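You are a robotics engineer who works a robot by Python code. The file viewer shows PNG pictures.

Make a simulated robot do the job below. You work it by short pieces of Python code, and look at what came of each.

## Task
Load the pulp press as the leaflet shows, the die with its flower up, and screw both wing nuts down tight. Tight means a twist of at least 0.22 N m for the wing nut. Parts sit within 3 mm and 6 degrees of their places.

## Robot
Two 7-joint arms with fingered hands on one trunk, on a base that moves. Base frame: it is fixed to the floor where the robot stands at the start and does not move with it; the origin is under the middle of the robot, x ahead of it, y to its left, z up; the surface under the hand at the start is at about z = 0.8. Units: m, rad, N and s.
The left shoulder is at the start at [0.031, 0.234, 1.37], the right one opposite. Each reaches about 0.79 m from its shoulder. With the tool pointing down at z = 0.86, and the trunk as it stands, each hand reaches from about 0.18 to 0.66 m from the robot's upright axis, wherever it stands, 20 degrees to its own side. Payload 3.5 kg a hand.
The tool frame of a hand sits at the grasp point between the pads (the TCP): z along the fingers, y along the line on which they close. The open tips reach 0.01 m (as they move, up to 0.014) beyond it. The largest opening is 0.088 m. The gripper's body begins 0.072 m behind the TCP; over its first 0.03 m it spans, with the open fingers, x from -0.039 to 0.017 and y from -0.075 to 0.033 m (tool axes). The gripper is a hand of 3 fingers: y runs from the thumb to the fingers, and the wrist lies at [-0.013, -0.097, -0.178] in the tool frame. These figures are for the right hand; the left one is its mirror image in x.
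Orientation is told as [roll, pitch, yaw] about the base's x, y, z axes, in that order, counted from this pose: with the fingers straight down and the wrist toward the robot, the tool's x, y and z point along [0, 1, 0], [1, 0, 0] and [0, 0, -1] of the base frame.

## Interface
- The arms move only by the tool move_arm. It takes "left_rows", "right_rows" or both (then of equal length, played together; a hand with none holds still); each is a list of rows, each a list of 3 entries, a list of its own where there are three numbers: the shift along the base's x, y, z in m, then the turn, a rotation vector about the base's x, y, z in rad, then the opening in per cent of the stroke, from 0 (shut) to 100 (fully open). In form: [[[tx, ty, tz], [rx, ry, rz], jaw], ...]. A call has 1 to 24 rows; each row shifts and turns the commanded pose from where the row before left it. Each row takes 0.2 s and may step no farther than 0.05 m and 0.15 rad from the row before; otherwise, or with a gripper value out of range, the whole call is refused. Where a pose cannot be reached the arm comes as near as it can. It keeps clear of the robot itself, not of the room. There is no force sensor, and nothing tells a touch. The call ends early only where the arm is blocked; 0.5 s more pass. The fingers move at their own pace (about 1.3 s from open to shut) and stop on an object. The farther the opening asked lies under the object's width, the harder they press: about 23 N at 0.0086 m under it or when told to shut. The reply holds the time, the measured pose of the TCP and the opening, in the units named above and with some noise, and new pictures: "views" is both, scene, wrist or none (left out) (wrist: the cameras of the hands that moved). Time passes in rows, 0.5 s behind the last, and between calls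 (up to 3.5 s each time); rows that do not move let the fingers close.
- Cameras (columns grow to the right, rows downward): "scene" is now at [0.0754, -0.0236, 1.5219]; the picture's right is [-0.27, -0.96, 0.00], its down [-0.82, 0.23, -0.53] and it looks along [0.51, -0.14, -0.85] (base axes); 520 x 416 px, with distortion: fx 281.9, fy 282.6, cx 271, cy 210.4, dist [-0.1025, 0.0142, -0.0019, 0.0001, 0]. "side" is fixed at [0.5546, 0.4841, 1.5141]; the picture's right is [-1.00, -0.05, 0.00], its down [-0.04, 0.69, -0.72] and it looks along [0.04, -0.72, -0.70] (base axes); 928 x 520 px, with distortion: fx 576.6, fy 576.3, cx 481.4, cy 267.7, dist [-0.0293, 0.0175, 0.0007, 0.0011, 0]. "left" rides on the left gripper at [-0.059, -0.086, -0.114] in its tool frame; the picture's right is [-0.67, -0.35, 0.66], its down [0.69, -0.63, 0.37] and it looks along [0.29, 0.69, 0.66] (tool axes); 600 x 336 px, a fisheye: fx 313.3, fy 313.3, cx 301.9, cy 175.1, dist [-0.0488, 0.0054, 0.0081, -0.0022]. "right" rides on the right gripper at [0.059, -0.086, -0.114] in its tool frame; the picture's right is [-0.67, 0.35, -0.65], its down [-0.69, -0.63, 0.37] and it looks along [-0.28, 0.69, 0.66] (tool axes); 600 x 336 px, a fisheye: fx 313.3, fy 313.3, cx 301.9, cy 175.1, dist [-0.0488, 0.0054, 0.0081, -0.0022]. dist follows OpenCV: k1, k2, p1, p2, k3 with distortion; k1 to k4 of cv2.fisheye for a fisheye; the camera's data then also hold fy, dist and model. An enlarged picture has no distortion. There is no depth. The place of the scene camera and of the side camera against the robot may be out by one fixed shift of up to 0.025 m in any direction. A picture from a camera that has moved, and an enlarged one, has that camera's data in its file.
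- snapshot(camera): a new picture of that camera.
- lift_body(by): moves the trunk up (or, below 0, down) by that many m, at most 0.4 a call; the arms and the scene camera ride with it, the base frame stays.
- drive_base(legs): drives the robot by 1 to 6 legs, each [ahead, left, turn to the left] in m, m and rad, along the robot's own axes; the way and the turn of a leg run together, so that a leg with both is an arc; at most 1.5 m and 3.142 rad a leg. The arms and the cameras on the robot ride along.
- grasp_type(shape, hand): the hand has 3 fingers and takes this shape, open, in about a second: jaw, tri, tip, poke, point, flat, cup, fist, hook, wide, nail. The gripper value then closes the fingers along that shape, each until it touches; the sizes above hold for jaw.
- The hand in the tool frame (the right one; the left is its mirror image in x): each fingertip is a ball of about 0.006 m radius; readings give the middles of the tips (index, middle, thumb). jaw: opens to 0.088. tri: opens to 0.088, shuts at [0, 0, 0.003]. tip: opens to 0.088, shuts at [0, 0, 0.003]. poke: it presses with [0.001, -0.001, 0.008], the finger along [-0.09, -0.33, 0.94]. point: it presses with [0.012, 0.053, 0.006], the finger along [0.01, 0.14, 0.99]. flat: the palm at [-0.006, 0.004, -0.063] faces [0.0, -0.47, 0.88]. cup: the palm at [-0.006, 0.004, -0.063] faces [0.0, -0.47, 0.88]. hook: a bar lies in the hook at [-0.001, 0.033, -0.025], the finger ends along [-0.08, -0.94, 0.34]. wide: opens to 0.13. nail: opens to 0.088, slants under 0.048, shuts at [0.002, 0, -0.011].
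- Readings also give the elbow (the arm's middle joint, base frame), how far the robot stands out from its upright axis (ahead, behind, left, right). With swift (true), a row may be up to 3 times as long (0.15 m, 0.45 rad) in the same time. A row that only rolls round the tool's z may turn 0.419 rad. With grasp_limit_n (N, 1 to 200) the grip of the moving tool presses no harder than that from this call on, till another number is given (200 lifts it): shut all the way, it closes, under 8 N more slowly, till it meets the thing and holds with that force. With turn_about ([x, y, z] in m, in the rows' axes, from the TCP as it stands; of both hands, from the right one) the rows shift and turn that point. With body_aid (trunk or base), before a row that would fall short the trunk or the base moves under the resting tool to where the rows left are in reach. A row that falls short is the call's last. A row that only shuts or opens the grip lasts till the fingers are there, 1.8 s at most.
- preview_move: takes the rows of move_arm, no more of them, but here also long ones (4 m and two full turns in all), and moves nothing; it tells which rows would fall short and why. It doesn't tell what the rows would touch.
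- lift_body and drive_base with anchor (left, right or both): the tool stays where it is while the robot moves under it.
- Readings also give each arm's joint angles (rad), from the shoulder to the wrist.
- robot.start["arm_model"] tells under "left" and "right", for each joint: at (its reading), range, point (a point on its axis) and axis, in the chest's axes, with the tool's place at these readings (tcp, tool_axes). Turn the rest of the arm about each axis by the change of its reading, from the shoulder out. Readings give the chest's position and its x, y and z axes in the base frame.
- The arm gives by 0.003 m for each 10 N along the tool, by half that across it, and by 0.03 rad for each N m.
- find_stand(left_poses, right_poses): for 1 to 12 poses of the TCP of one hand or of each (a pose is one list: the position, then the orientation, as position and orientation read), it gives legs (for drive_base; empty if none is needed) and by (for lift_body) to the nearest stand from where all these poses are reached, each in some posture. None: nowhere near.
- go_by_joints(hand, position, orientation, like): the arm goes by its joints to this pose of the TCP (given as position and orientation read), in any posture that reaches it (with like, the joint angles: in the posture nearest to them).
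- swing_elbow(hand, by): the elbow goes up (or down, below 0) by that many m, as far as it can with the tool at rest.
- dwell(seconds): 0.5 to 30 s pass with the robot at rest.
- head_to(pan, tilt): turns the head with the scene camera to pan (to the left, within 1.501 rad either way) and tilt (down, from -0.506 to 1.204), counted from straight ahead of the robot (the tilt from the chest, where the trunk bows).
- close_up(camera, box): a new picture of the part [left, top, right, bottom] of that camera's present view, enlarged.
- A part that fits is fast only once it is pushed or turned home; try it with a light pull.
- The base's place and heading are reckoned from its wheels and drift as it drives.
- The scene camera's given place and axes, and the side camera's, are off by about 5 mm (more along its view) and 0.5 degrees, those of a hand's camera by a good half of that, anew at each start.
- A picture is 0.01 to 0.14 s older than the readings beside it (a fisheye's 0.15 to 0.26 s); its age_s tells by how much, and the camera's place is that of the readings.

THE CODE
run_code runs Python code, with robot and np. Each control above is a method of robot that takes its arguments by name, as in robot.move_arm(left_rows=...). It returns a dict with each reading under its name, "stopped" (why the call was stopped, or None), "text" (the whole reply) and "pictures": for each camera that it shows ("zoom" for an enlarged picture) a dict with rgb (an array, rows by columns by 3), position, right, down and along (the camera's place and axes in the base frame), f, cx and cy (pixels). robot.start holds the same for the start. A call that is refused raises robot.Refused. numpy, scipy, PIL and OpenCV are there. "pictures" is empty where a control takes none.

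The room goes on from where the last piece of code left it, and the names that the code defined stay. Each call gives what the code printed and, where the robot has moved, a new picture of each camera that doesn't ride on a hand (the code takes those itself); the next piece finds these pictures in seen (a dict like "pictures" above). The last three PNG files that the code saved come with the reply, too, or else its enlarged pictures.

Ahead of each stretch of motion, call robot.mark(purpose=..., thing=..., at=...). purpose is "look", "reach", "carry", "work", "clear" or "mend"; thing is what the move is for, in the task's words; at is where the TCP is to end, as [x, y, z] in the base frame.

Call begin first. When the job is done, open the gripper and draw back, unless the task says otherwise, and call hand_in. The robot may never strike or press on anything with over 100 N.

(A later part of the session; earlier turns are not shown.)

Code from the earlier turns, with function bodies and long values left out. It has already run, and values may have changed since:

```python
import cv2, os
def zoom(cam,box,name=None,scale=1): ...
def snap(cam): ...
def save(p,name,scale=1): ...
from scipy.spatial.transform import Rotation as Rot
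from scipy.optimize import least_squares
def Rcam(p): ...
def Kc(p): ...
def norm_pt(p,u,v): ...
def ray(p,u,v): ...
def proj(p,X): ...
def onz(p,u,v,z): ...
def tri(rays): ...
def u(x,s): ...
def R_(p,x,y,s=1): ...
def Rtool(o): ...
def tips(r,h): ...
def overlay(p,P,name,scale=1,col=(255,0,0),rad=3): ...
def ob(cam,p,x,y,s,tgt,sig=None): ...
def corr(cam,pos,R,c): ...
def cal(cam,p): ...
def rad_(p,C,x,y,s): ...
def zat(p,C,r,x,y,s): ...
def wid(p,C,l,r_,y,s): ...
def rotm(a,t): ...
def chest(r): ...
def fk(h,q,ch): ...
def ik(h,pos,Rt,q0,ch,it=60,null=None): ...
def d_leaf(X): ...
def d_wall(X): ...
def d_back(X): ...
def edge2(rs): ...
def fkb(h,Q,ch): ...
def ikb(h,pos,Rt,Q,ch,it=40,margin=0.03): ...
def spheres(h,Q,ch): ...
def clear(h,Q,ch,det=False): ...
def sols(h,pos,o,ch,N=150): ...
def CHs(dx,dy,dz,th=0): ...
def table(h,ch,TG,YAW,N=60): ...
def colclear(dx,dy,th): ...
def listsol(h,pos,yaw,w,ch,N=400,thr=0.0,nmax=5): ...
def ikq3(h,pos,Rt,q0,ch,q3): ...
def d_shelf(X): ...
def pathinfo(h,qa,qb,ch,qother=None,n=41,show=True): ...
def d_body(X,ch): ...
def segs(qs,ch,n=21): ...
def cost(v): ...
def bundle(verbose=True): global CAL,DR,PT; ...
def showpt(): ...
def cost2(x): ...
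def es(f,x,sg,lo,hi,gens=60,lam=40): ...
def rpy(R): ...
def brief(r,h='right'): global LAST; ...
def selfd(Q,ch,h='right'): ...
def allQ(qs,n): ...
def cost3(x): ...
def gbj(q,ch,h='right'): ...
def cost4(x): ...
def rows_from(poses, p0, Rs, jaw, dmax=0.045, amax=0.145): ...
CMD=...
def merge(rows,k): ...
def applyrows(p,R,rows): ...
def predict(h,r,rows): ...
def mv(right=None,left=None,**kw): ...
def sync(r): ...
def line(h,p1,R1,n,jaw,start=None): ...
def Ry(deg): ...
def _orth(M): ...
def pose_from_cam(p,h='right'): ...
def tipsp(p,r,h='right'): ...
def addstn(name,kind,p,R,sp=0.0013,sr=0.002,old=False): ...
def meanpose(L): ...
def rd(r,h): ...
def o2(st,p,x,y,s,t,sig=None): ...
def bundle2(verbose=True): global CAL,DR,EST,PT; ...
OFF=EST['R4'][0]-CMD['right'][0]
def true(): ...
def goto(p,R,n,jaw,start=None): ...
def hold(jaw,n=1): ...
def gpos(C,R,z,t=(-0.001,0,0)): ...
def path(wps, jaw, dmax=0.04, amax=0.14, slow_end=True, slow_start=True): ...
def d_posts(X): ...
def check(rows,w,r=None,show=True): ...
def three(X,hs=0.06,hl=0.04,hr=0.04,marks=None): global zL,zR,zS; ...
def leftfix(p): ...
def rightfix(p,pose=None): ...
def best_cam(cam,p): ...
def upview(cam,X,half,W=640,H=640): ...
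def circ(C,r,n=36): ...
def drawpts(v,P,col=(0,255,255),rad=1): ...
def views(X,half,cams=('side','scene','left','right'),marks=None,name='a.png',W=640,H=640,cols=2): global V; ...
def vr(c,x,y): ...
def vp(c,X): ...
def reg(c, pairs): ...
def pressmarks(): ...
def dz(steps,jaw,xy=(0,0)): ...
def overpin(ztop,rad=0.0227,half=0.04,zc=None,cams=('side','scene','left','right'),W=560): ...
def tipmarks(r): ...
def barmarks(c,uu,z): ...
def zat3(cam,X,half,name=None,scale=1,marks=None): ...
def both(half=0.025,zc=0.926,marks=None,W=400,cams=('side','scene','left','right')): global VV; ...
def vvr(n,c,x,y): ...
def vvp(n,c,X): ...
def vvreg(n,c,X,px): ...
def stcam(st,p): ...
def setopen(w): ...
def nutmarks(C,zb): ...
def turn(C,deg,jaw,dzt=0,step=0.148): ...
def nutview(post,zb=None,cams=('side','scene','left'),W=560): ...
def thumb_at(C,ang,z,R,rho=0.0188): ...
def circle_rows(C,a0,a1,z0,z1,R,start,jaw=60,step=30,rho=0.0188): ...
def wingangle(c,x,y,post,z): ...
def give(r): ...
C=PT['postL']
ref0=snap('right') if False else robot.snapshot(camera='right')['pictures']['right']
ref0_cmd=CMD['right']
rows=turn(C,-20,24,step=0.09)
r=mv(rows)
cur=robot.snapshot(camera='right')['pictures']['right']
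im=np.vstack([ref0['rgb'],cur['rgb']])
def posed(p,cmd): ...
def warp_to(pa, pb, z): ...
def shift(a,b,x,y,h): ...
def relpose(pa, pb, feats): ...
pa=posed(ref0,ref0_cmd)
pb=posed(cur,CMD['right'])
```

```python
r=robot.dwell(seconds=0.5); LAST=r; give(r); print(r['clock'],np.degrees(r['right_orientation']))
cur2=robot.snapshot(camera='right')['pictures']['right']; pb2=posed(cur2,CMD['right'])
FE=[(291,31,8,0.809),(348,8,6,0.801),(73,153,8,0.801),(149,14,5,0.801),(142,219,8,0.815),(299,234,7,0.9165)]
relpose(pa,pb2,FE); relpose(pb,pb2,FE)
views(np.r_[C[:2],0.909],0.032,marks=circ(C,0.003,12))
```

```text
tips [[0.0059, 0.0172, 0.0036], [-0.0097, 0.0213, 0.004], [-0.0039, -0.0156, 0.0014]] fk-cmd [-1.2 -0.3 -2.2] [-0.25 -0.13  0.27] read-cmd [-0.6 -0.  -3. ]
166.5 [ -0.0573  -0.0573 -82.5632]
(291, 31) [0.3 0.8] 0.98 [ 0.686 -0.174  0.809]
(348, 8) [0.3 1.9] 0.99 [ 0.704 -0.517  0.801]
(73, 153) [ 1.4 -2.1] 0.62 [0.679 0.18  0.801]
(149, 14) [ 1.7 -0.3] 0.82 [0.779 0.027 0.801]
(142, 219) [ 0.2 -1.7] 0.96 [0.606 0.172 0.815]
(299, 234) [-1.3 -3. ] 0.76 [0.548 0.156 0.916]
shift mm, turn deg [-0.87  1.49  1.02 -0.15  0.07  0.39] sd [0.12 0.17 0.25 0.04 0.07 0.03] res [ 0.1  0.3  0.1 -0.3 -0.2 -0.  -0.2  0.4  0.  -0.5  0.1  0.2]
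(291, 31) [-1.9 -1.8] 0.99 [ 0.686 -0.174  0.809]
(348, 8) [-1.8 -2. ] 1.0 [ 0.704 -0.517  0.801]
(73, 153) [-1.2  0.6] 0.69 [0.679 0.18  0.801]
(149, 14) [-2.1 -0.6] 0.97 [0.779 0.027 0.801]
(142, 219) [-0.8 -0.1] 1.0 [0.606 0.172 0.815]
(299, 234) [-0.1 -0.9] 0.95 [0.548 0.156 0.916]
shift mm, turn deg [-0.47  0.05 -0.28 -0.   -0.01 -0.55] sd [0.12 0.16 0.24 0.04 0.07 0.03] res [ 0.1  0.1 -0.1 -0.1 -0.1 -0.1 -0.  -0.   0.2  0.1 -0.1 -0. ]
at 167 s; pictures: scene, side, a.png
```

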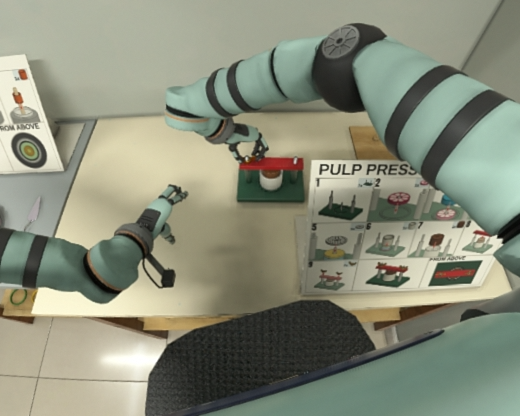

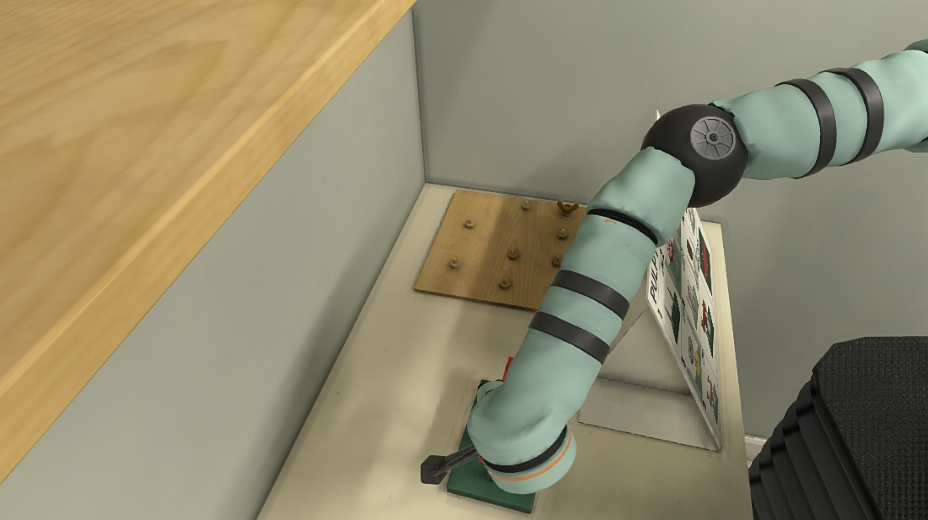

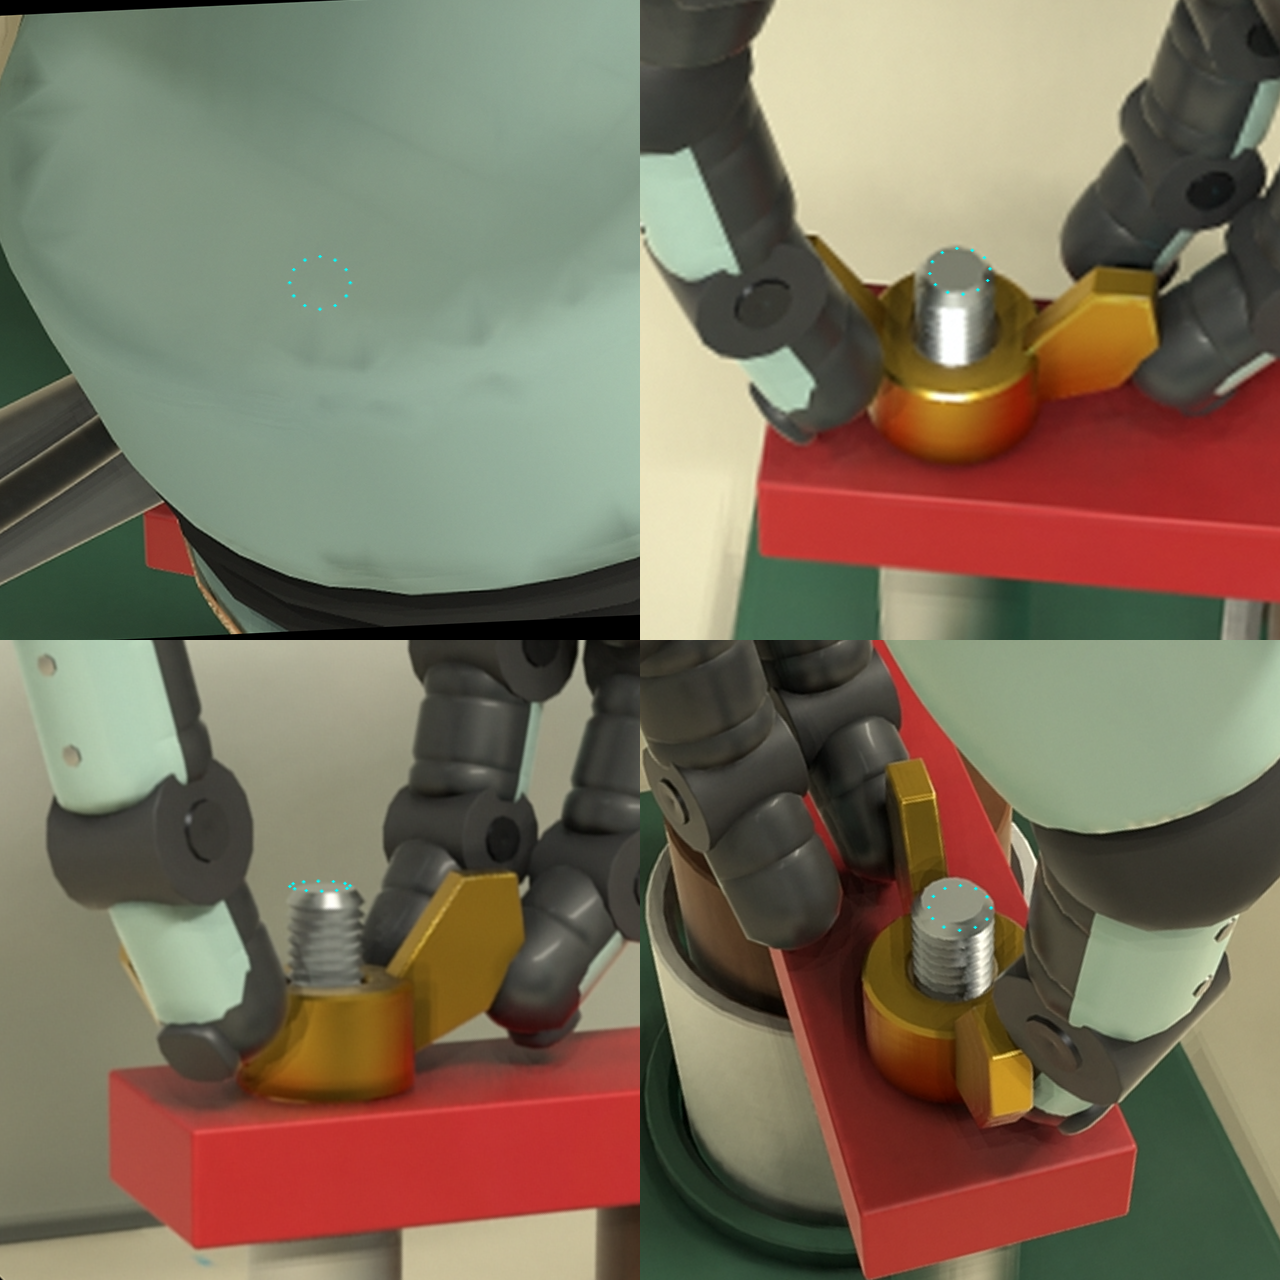

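```python
G=gpos(C,Ry(-59),0.917,(-0.0045,0.0008,0)); g1=gpos(C,Ry(-72),0.9125,(-0.0045,0,0))
rows=path([(g1,-72),(G,-59)],24,slow_start=False,slow_end=False); print(len(rows))
robot.mark(purpose='work',thing='wing nut',at=G.tolist())
r=mv(rows+[[[0,0,0],[0,0,0],8]]+hold(8,1)); give(r)
views(np.r_[C[:2],0.909],0.032,marks=circ(C,0.003,12))
ref1=posed(robot.snapshot(camera='right')['pictures']['right'],CMD['right']); relpose(pa,ref1,[(330,72,8,0.809),(390,68,6,0.801),(120,120,8,0.801),(160,198,8,0.815),(299,234,7,0.9165)]) if False else None
```

```text
3
t 168.6 right [0.5495, 0.1604, 0.916] rpy [ -0.2   0.1 -58.6] w 0.0151 q [ 1.62  0.3  -1.92  1.25 -2.34  1.73 -1.21] elb [0.3825, 0.0124, 1.2515] clear [ 97. 306. 235.] chest z 1.2498 | stopped: None
right joints allow a turn about the tool's z of [0.873, -3.491]
tips [[0.0038, 0.0042, -0.0015], [-0.0077, 0.0149, 0.0041], [-0.0005, -0.0049, 0.0]] fk-cmd [-3.   2.9 -1.6] [-0.03  0.07  0.41] read-cmd [-0.3  3.1 -2.3]
at 169 s; pictures: scene, side, a.png
```

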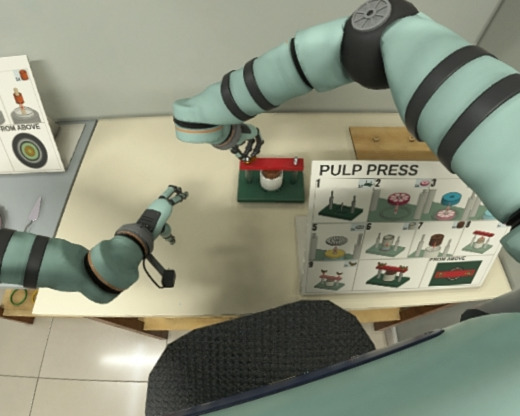

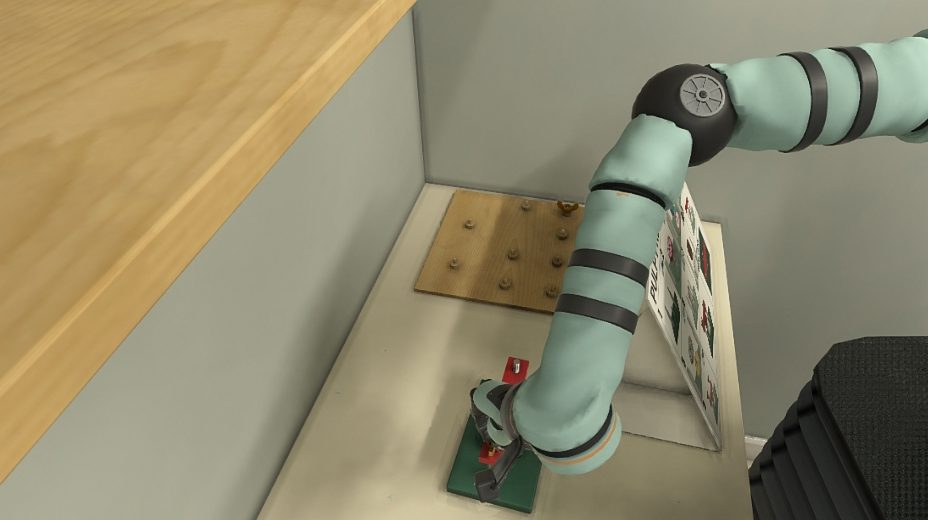

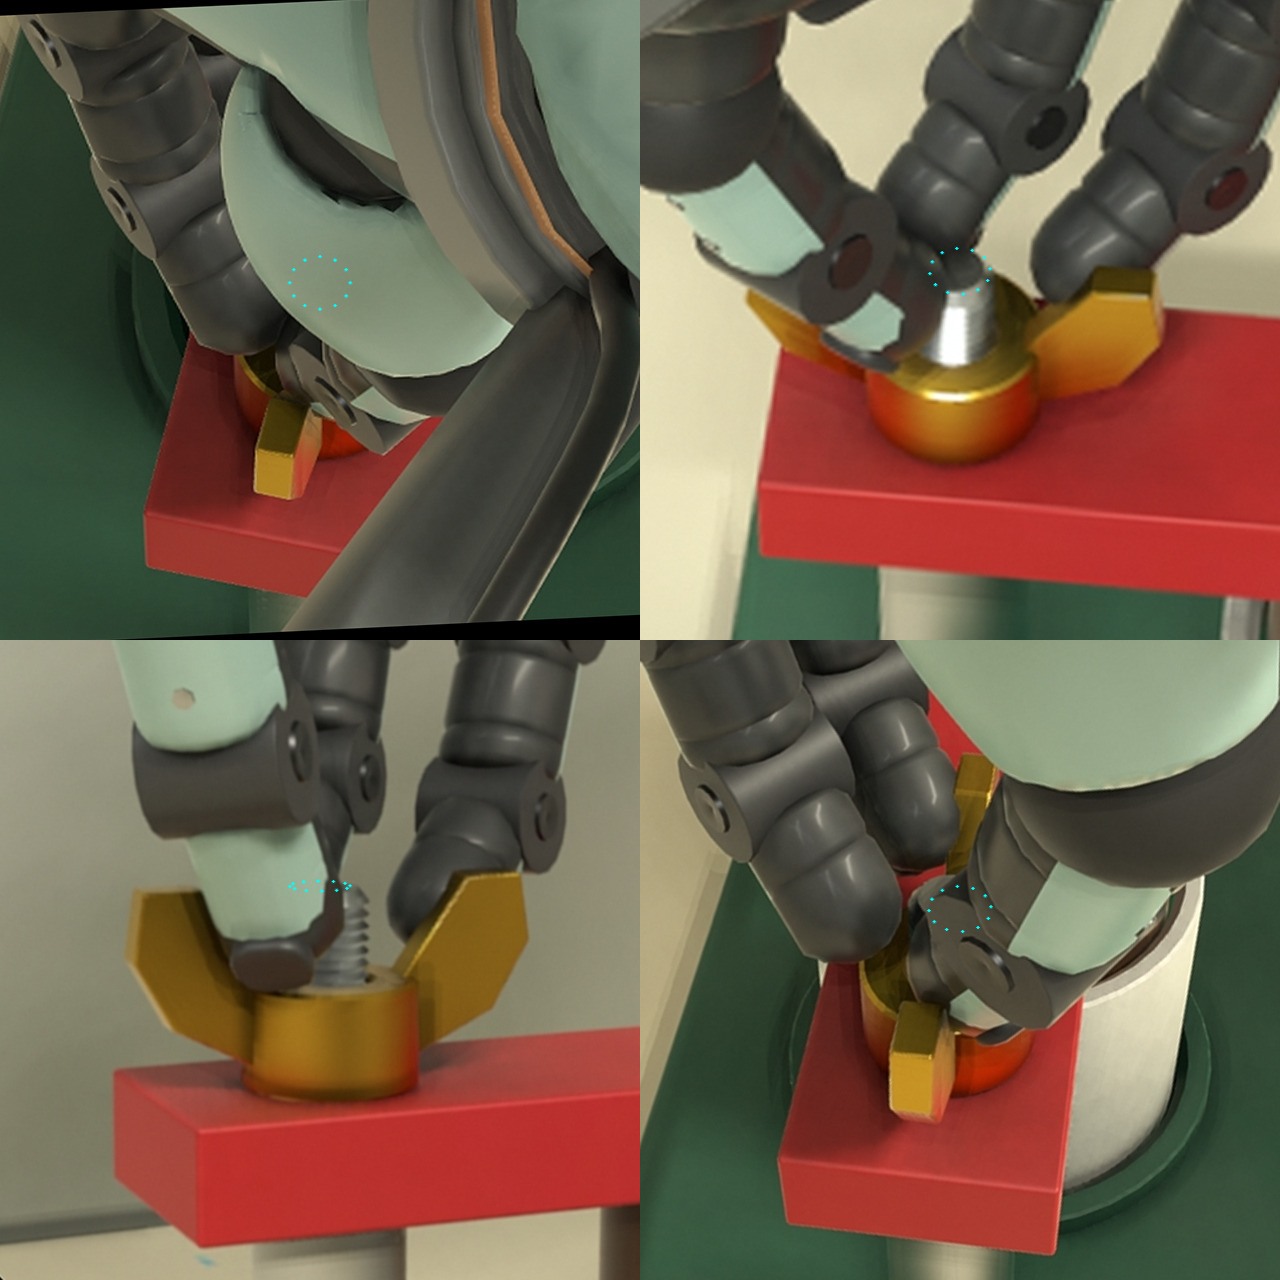

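```python
G=gpos(C,Ry(-59),0.915,(-0.0045,0.0,0))
robot.mark(purpose='work',thing='wing nut',at=G.tolist())
r=mv([[[0,0,0],[0,0,0],21],[(G-true()).tolist(),[0,0,0],21]]+hold(21,1)); give(r)
views(np.r_[C[:2],0.909],0.032,marks=circ(C,0.003,12))
ref1=posed(robot.snapshot(camera='right')['pictures']['right'],CMD['right'])
```

```text
t 169.7 right [0.5491, 0.1569, 0.9146] rpy [  0.1  -0.1 -58.8] w 0.0183 q [ 1.62  0.3  -1.92  1.25 -2.34  1.72 -1.21] elb [0.3825, 0.0124, 1.2515] clear [ 96. 306. 234.] chest z 1.2498 | stopped: None
right joints allow a turn about the tool's z of [0.873, -3.491]
tips [[0.0043, 0.0048, -0.0014], [-0.0094, 0.0158, 0.0035], [-0.0022, -0.0073, 0.0001]] fk-cmd [-2.8  2.5 -0.1] [0.08 0.07 0.17] read-cmd [-1.2  0.3 -1.7]
at 170 s; pictures: scene, side, a.png
```

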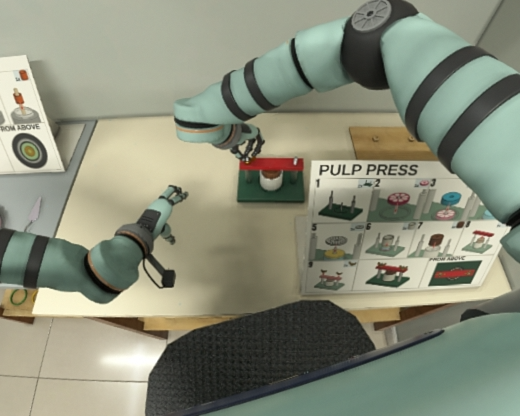

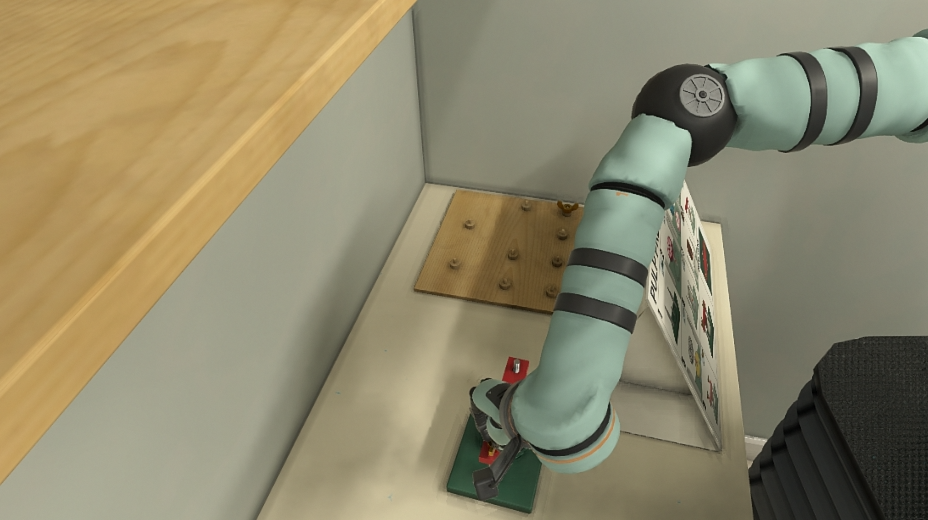

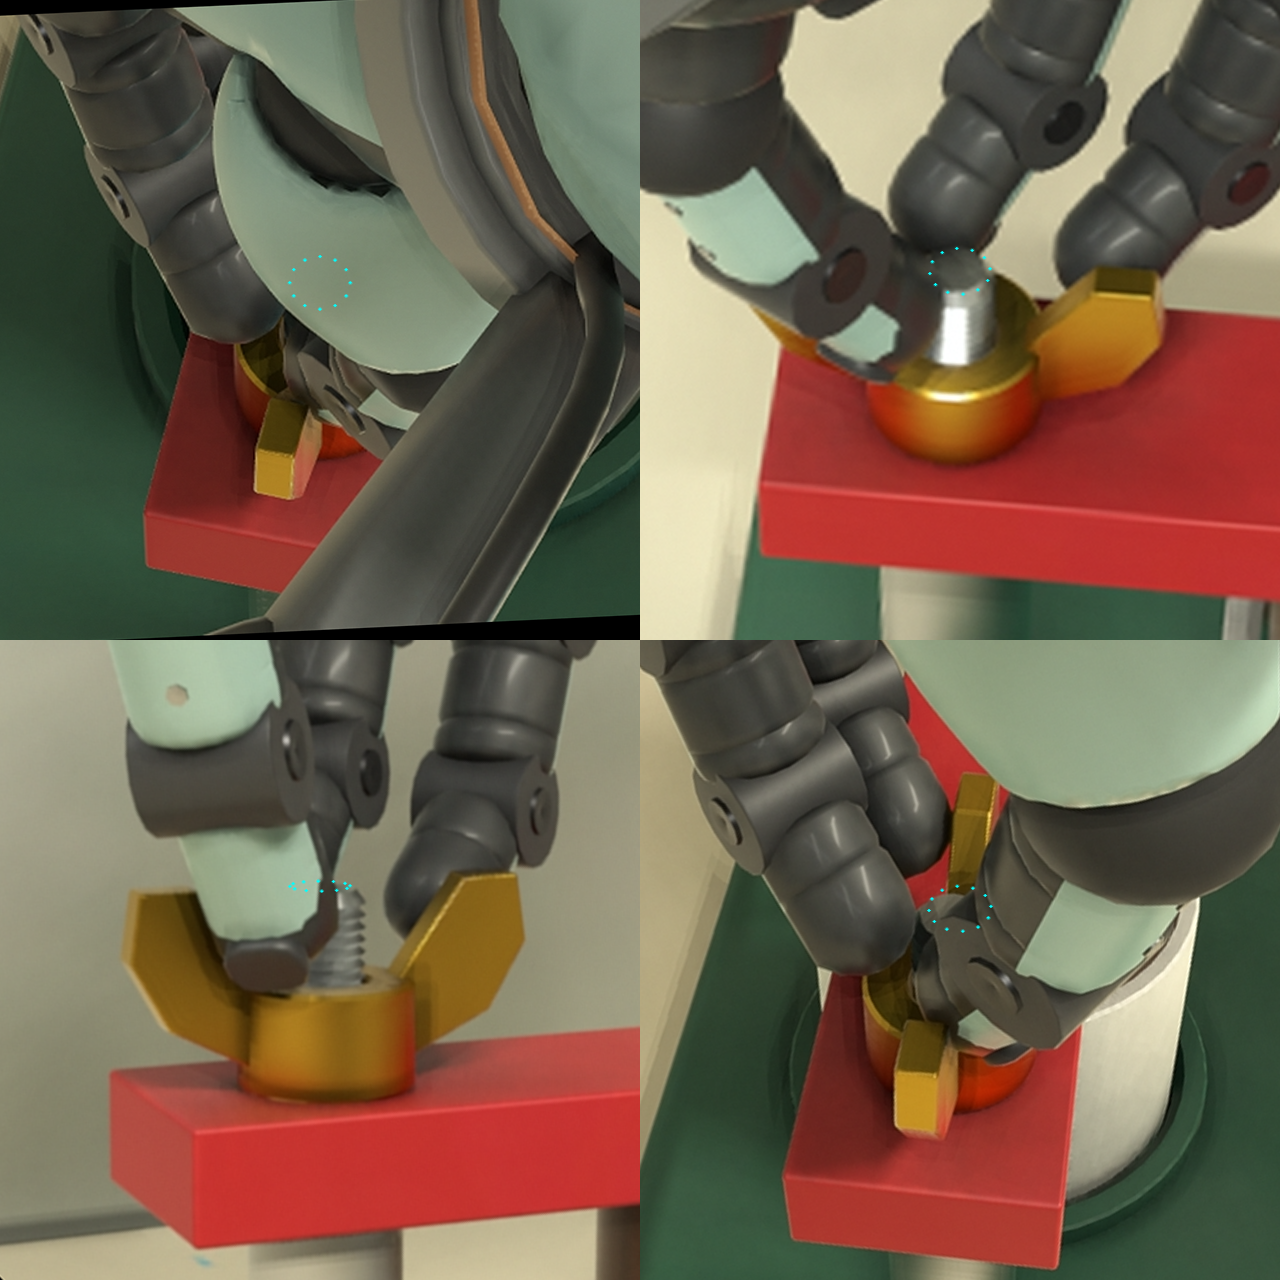

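```python
r=mv([[[0,0,0],[0,0,0],34]]); give(r)
r=mv([[[0,0,0],[0,0,0],21]]); give(r)
views(np.r_[C[:2],0.909],0.032,marks=circ(C,0.003,12))
ref1=posed(robot.snapshot(camera='right')['pictures']['right'],CMD['right'])
```

```text
t 170.6 right [0.5512, 0.1566, 0.9132] rpy [  0.   -0.1 -58.8] w 0.0312 q [ 1.62  0.3  -1.92  1.24 -2.34  1.72 -1.21] elb [0.3885, 0.0155, 1.2496] clear [ 95. 305. 232.] chest z 1.2499 | stopped: None
right joints allow a turn about the tool's z of [0.873, -3.491]
tips [[0.0049, 0.0204, 0.0031], [-0.0102, 0.0212, 0.0024], [-0.0002, -0.0238, 0.0023]] fk-cmd [-1.   1.  -1.1] [0.03 0.03 0.06] read-cmd [ 0.9 -0.  -3.1]
t 171.7 right [0.551, 0.1568, 0.9132] rpy [  0.   -0.1 -58.8] w 0.0186 q [ 1.62  0.3  -1.92  1.24 -2.34  1.72 -1.21] elb [0.3885, 0.0155, 1.2496] clear [ 95. 305. 232.] chest z 1.2499 | stopped: None
right joints allow a turn about the tool's z of [0.873, -3.491]
tips [[0.0044, 0.0102, 0.0018], [-0.0091, 0.015, 0.0033], [0.0001, -0.0134, 0.0024]] fk-cmd [-1.1  1.  -1.1] [0.04 0.03 0.06] read-cmd [ 0.7  0.2 -3.1]
at 172 s; pictures: scene, side, a.png
```

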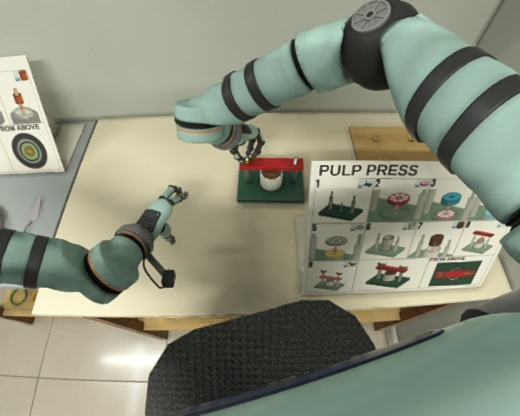

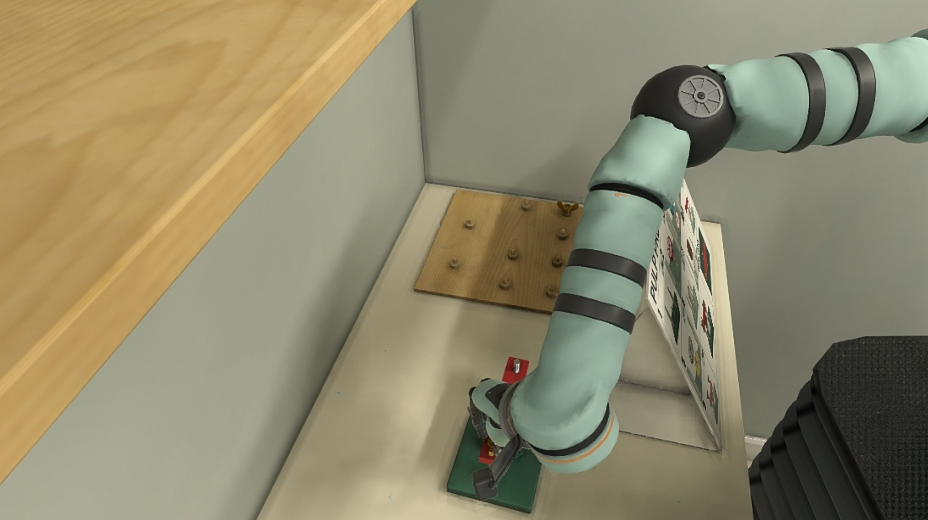

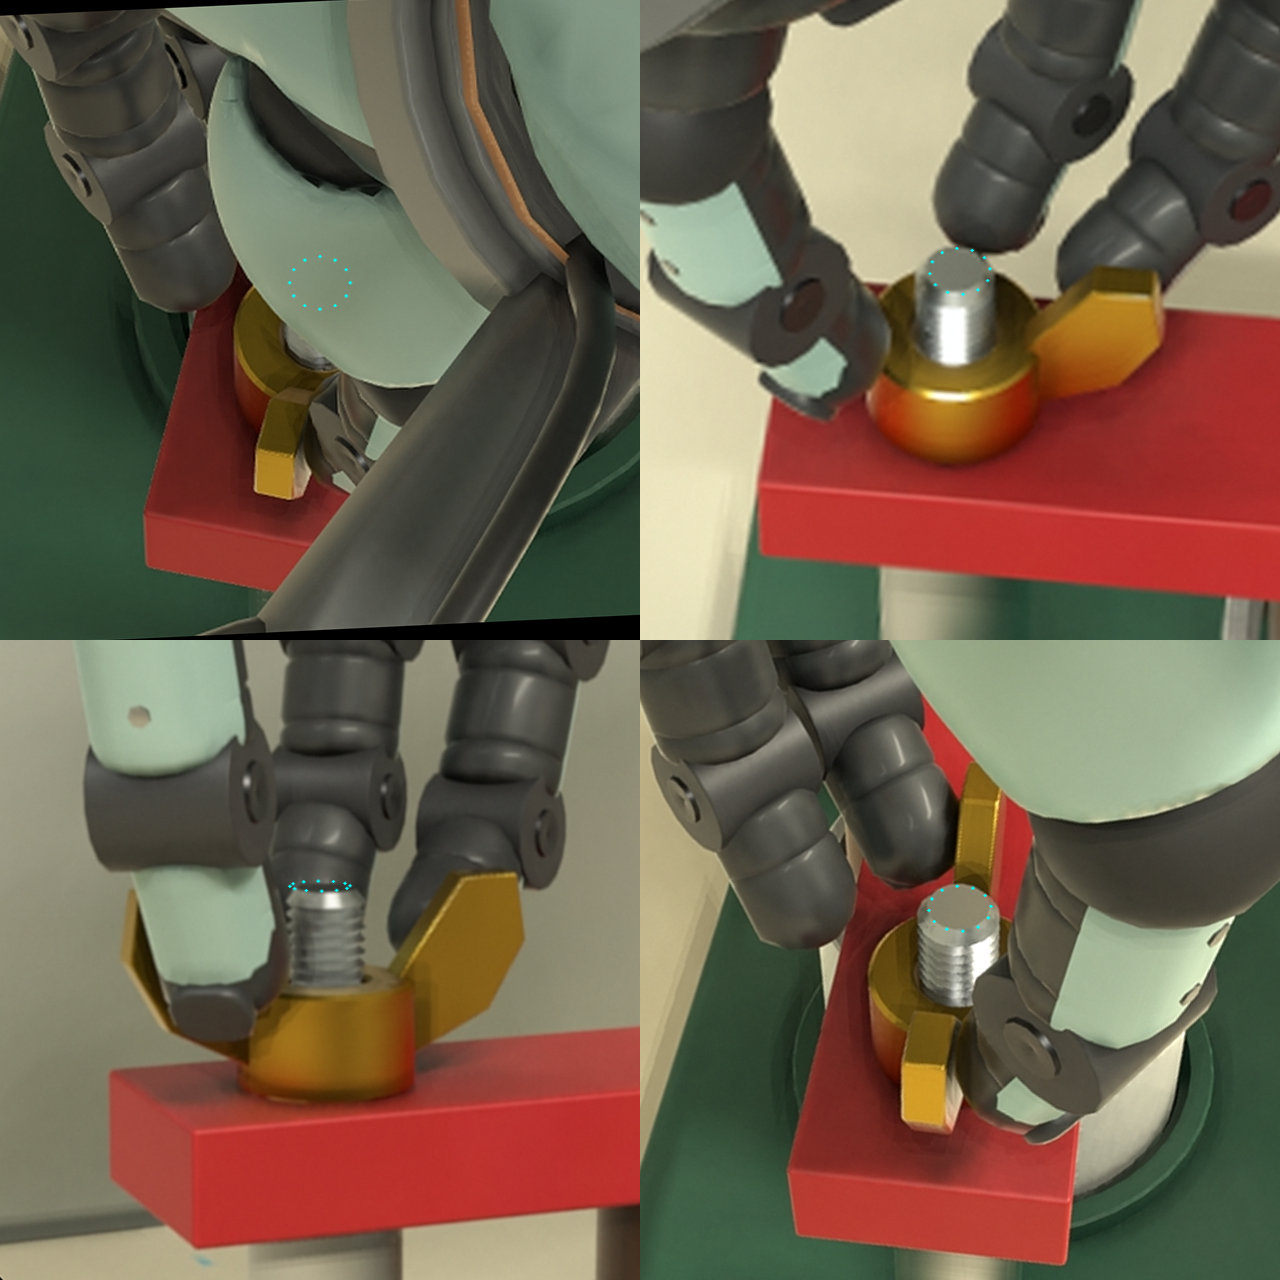

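```python
def gauge(ref,feats3):
    cur=posed(robot.snapshot(camera='right')['pictures']['right'],CMD['right']); fe=[]
    for X,h in feats3:
        u=proj(cur,X); u0=proj(ref,X)
        if h+5<u[0]<595-h and 3<u[1]<330-h and 3<u0[1]<330: fe.append((int(round(u[0])),int(round(u[1])),h,X[2]))
    return relpose(ref,cur,fe)
F3=[((0.686,-0.174,0.809),8),((0.704,-0.517,0.801),6),((0.679,0.18,0.801),8),((0.779,0.027,0.801),5),((0.606,0.172,0.815),8),((0.548,0.156,0.9165),7)]
rows=turn(C,-22,21,step=0.09)
robot.mark(purpose='work',thing='wing nut',at=(applyrows(*CMD['right'],rows)[-1][0]+OFF).tolist())
r=mv(rows+hold(21,1)); give(r); gauge(ref1,F3)
views(np.r_[C[:2],0.909],0.032,marks=circ(C,0.003,12))
```

```text
t 173.4 right [0.5535, 0.1548, 0.9144] rpy [  0.1  -0.1 -80.7] w 0.0195 q [ 1.6   0.19 -1.9   0.98 -2.22  1.9  -1.16] elb [0.3772, 0.0397, 1.2333] clear [101. 304. 216.] chest z 1.2506 | stopped: None
right joints allow a turn about the tool's z of [0.524, -3.84]
tips [[0.005, 0.0142, 0.0031], [-0.008, 0.0171, 0.0039], [-0.0049, -0.0164, 0.0019]] fk-cmd [-1.   0.4 -0.4] [ 0.   -0.15  0.29] read-cmd [ 2.7 -0.2 -1.9]
(296, 37) [1.5 1.2] 0.99 [ 0.686 -0.175  0.809]
(354, 15) [2.  2.1] 0.98 [ 0.705 -0.522  0.801]
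(77, 151) [2.2 1.7] 0.86 [0.679 0.18  0.801]
(156, 17) [2. 1.] 0.68 [0.779 0.027 0.801]
(142, 217) [1.5 2.1] 0.97 [0.606 0.172 0.815]
(296, 235) [-0.9  1.7] 0.76 [0.548 0.156 0.916]
shift mm, turn deg [ 1.05  0.09  1.5   0.25 -0.15  0.37] sd [0.13 0.17 0.25 0.04 0.07 0.03] res [ 0.1  0.5 -0.1 -0.6 -0.2 -0.3 -0.2  0.8 -0.1 -0.9  0.3  0.5]
at 173 s; pictures: scene, side, a.png
```

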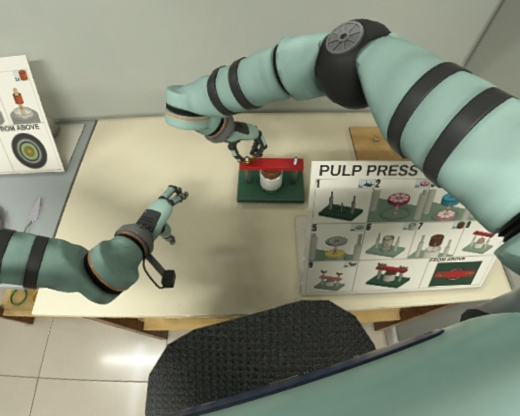

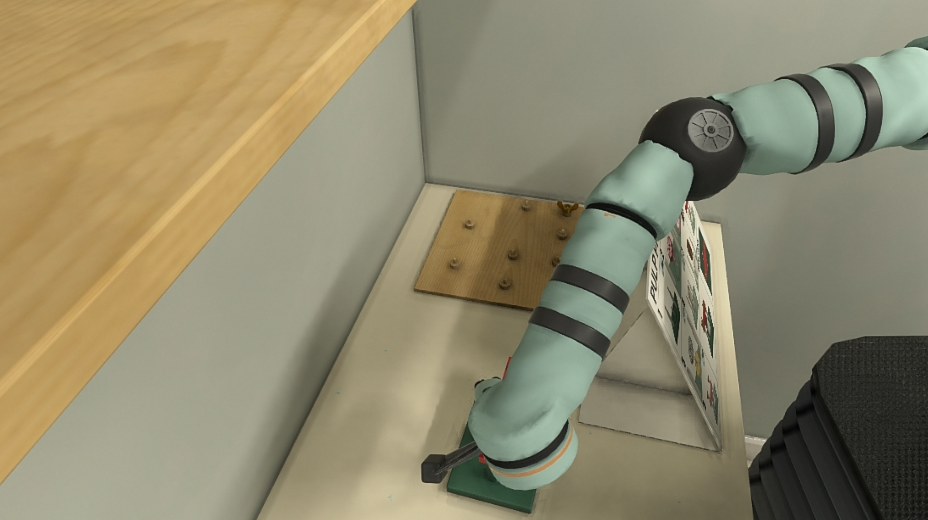

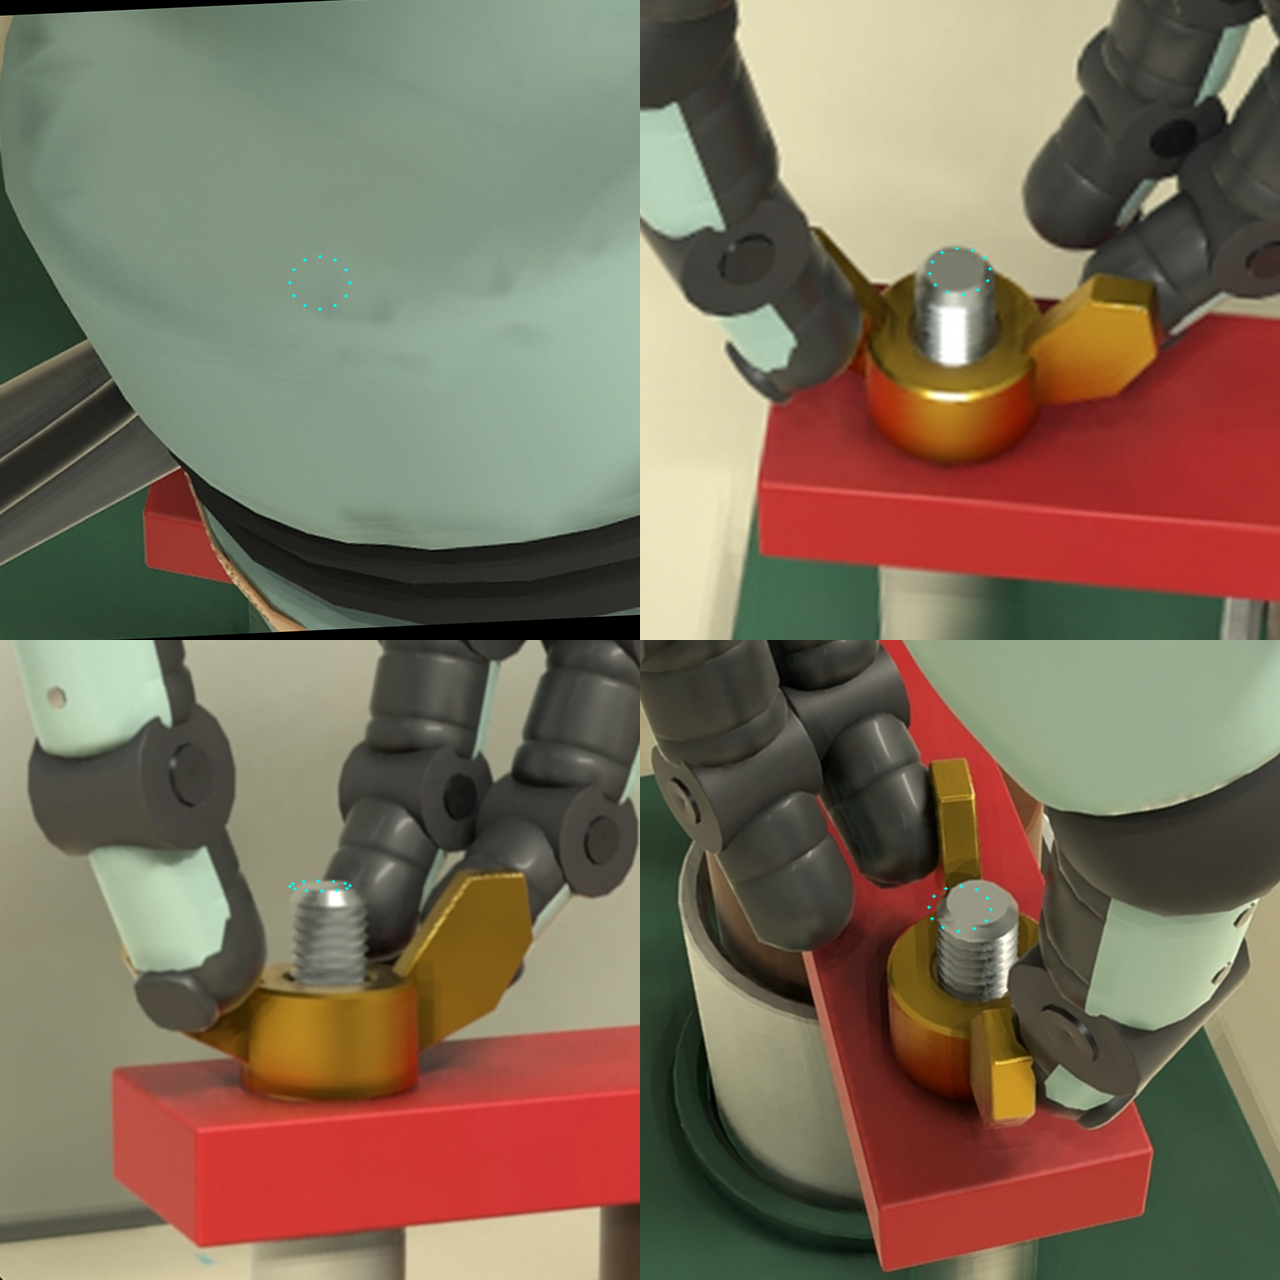

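```python
def wing_scene(x,y,sx,sy,post):
    reg('scene',[(PT[post],(sx,sy))]); return wingangle('scene',x,y,post,0.917)
print(wing_scene(1122,290,956,268,'postL'))
rows=turn(C,-18,21,step=0.08)
for row in rows: row[0][0]+=0.0008/len(rows)
print(robot.preview_move(right_rows=rows)['text'])
robot.mark(purpose='work',thing='wing nut',at=(applyrows(*CMD['right'],rows)[-1][0]+OFF).tolist())
r=mv(rows+hold(21,1)); give(r); gauge(ref1,F3)
views(np.r_[C[:2],0.909],0.032,marks=circ(C,0.003,12))
```

```text
(np.float64(-107.3), np.float64(0.0167))
every row is in reach
right fingertips at the last pose, as now bent (base frame): [[0.555, 0.138, 0.91], [0.542, 0.138, 0.909], [0.55, 0.171, 0.911]]
t 174.9 right [0.5536, 0.1525, 0.9119] rpy [  0.   -0.2 -98.3] w 0.0191 q [ 1.56  0.09 -1.91  0.7  -2.14  2.04 -1.16] elb [0.3675, 0.0626, 1.2146] clear [ 95. 304. 184.] chest z 1.2506 | stopped: None
right joints allow a turn about the tool's z of [0.175, -4.189]
tips [[0.0051, 0.0138, 0.0029], [-0.008, 0.0171, 0.0039], [-0.0078, -0.0181, 0.0016]] fk-cmd [-0.8 -0.8 -0.6] [-0.13 -0.04  0.7 ] read-cmd [ 2.  -1.1 -4.4]
(47, 195) [2.6 1. ] 0.93 [0.679 0.18  0.801]
(87, 18) [3.4 1.2] 0.7 [0.779 0.027 0.801]
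(133, 242) [1.9 1.6] 0.95 [0.606 0.172 0.815]
(297, 237) [4.  1.3] 0.58 [0.548 0.156 0.916]
shift mm, turn deg [ 1.67 -0.25 -1.18 -0.25 -0.28  0.63] sd [0.23 0.23 0.36 0.1  0.12 0.07] res [-0.3 -0.4 -0.2  0.1  0.6 -0.2 -0.1  0.3]
at 175 s; pictures: scene, side, a.png
```

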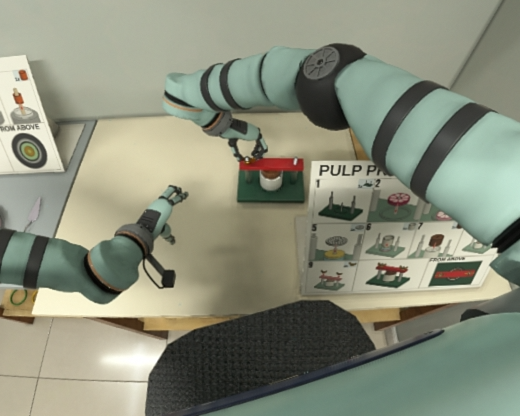

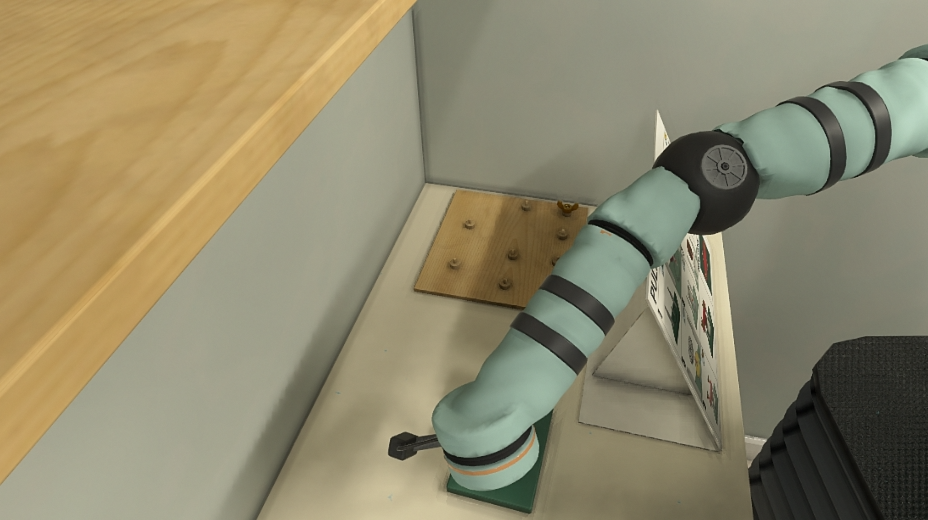

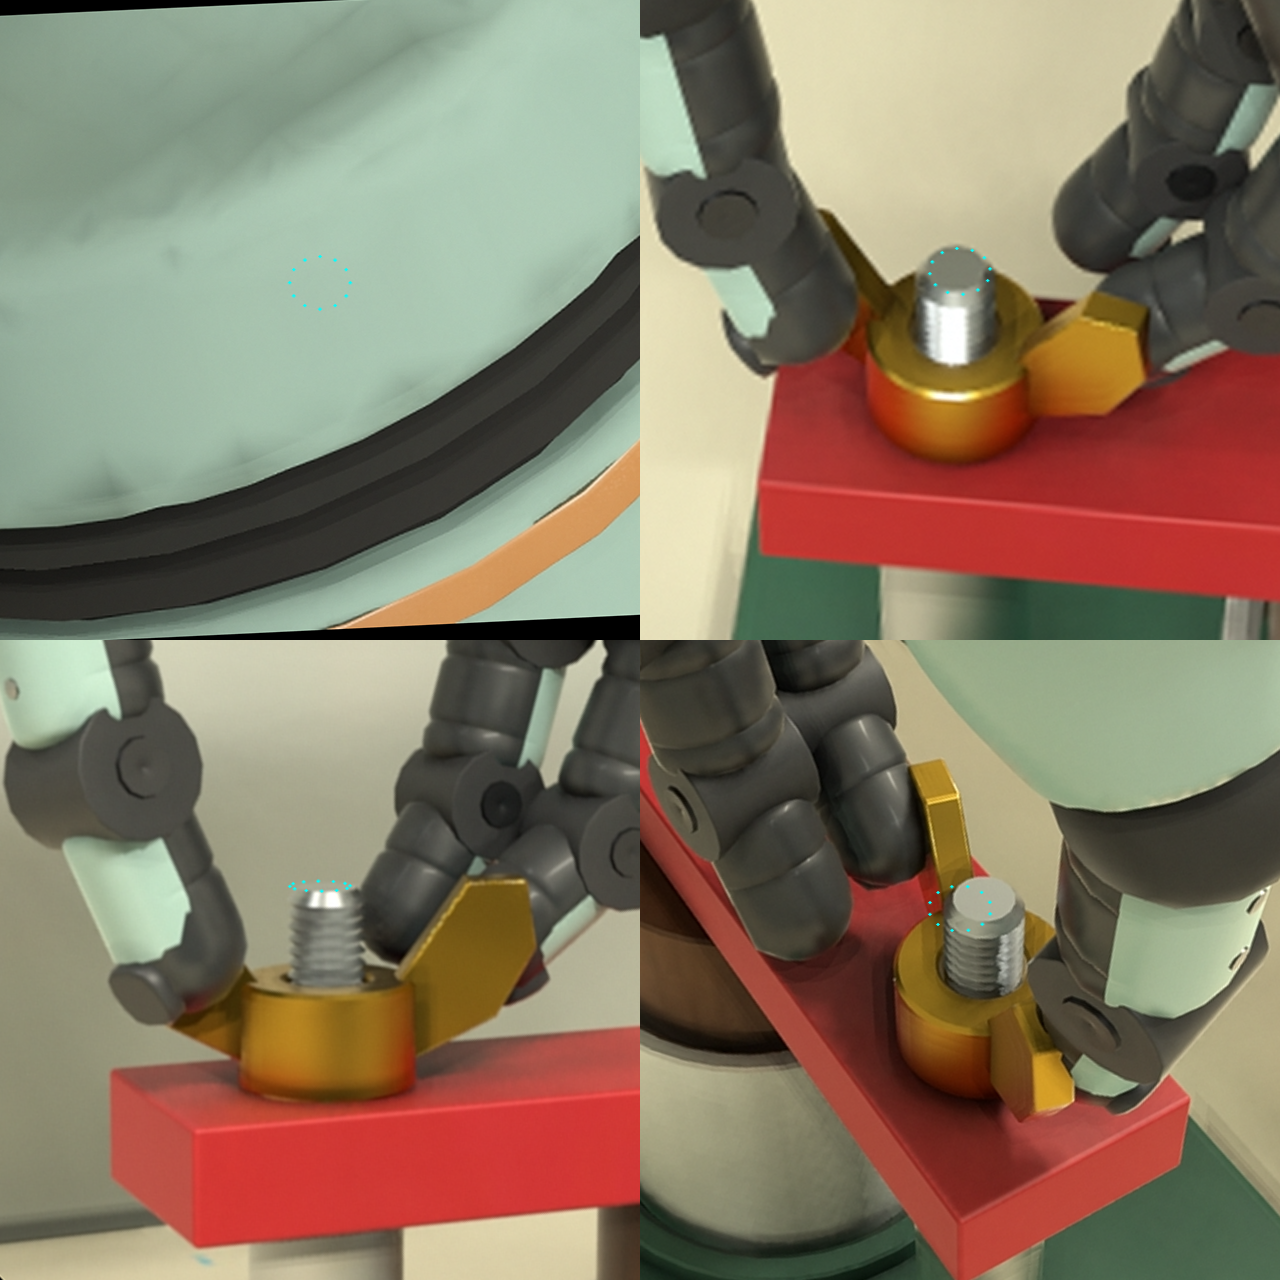

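```python
print(wing_scene(1117,311,956,267,'postL'))
rows=turn(C,-6,21,step=0.06)
for row in rows: row[0][0]+=0.0006/len(rows)
pv=robot.preview_move(right_rows=rows)['text']; print(pv)
if 'every row is in reach' in pv:
    robot.mark(purpose='work',thing='wing nut',at=(applyrows(*CMD['right'],rows)[-1][0]+OFF).tolist())
    r=mv(rows+hold(21,1)); give(r); gauge(ref1,F3)
    views(np.r_[C[:2],0.909],0.032,marks=circ(C,0.003,12))
```

```text
(np.float64(-117.1), np.float64(0.017))
every row is in reach
right fingertips at the last pose, as now bent (base frame): [[0.554, 0.138, 0.91], [0.541, 0.139, 0.909], [0.55, 0.172, 0.911]]
t 176.0 right [0.554, 0.1521, 0.9121] rpy [   0.     0.2 -104.2] w 0.0166 q [ 1.54  0.04 -1.92  0.57 -2.12  2.09 -1.17] elb [0.3598, 0.0775, 1.2087] clear [ 89. 304. 173.] chest z 1.2493 | stopped: None
right joints allow a turn about the tool's z of [0.0, -4.189]
tips [[0.0053, 0.0114, 0.0029], [-0.0069, 0.0182, 0.0035], [-0.0092, -0.0178, 0.0011]] fk-cmd [ 0.2 -0.1 -1.7] [ 0.14 -0.09  0.73] read-cmd [ 1.9 -0.9 -4.2]
(41, 214) [ 3.1 -0.5] 0.9 [0.679 0.18  0.801]
(63, 24) [ 4.  -0.4] 0.74 [0.779 0.027 0.801]
(133, 251) [ 1.6 -0.7] 0.94 [0.606 0.172 0.815]
(298, 238) [ 4.  -0.1] 0.57 [0.548 0.156 0.916]
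shift mm, turn deg [ 1.5   0.46 -0.99 -0.06 -0.13  0.59] sd [0.25 0.21 0.35 0.1  0.12 0.06] res [-0.6 -0.7 -0.2  0.1  1.   0.4 -0.3  0.1]
at 176 s; pictures: scene, side, a.png
```

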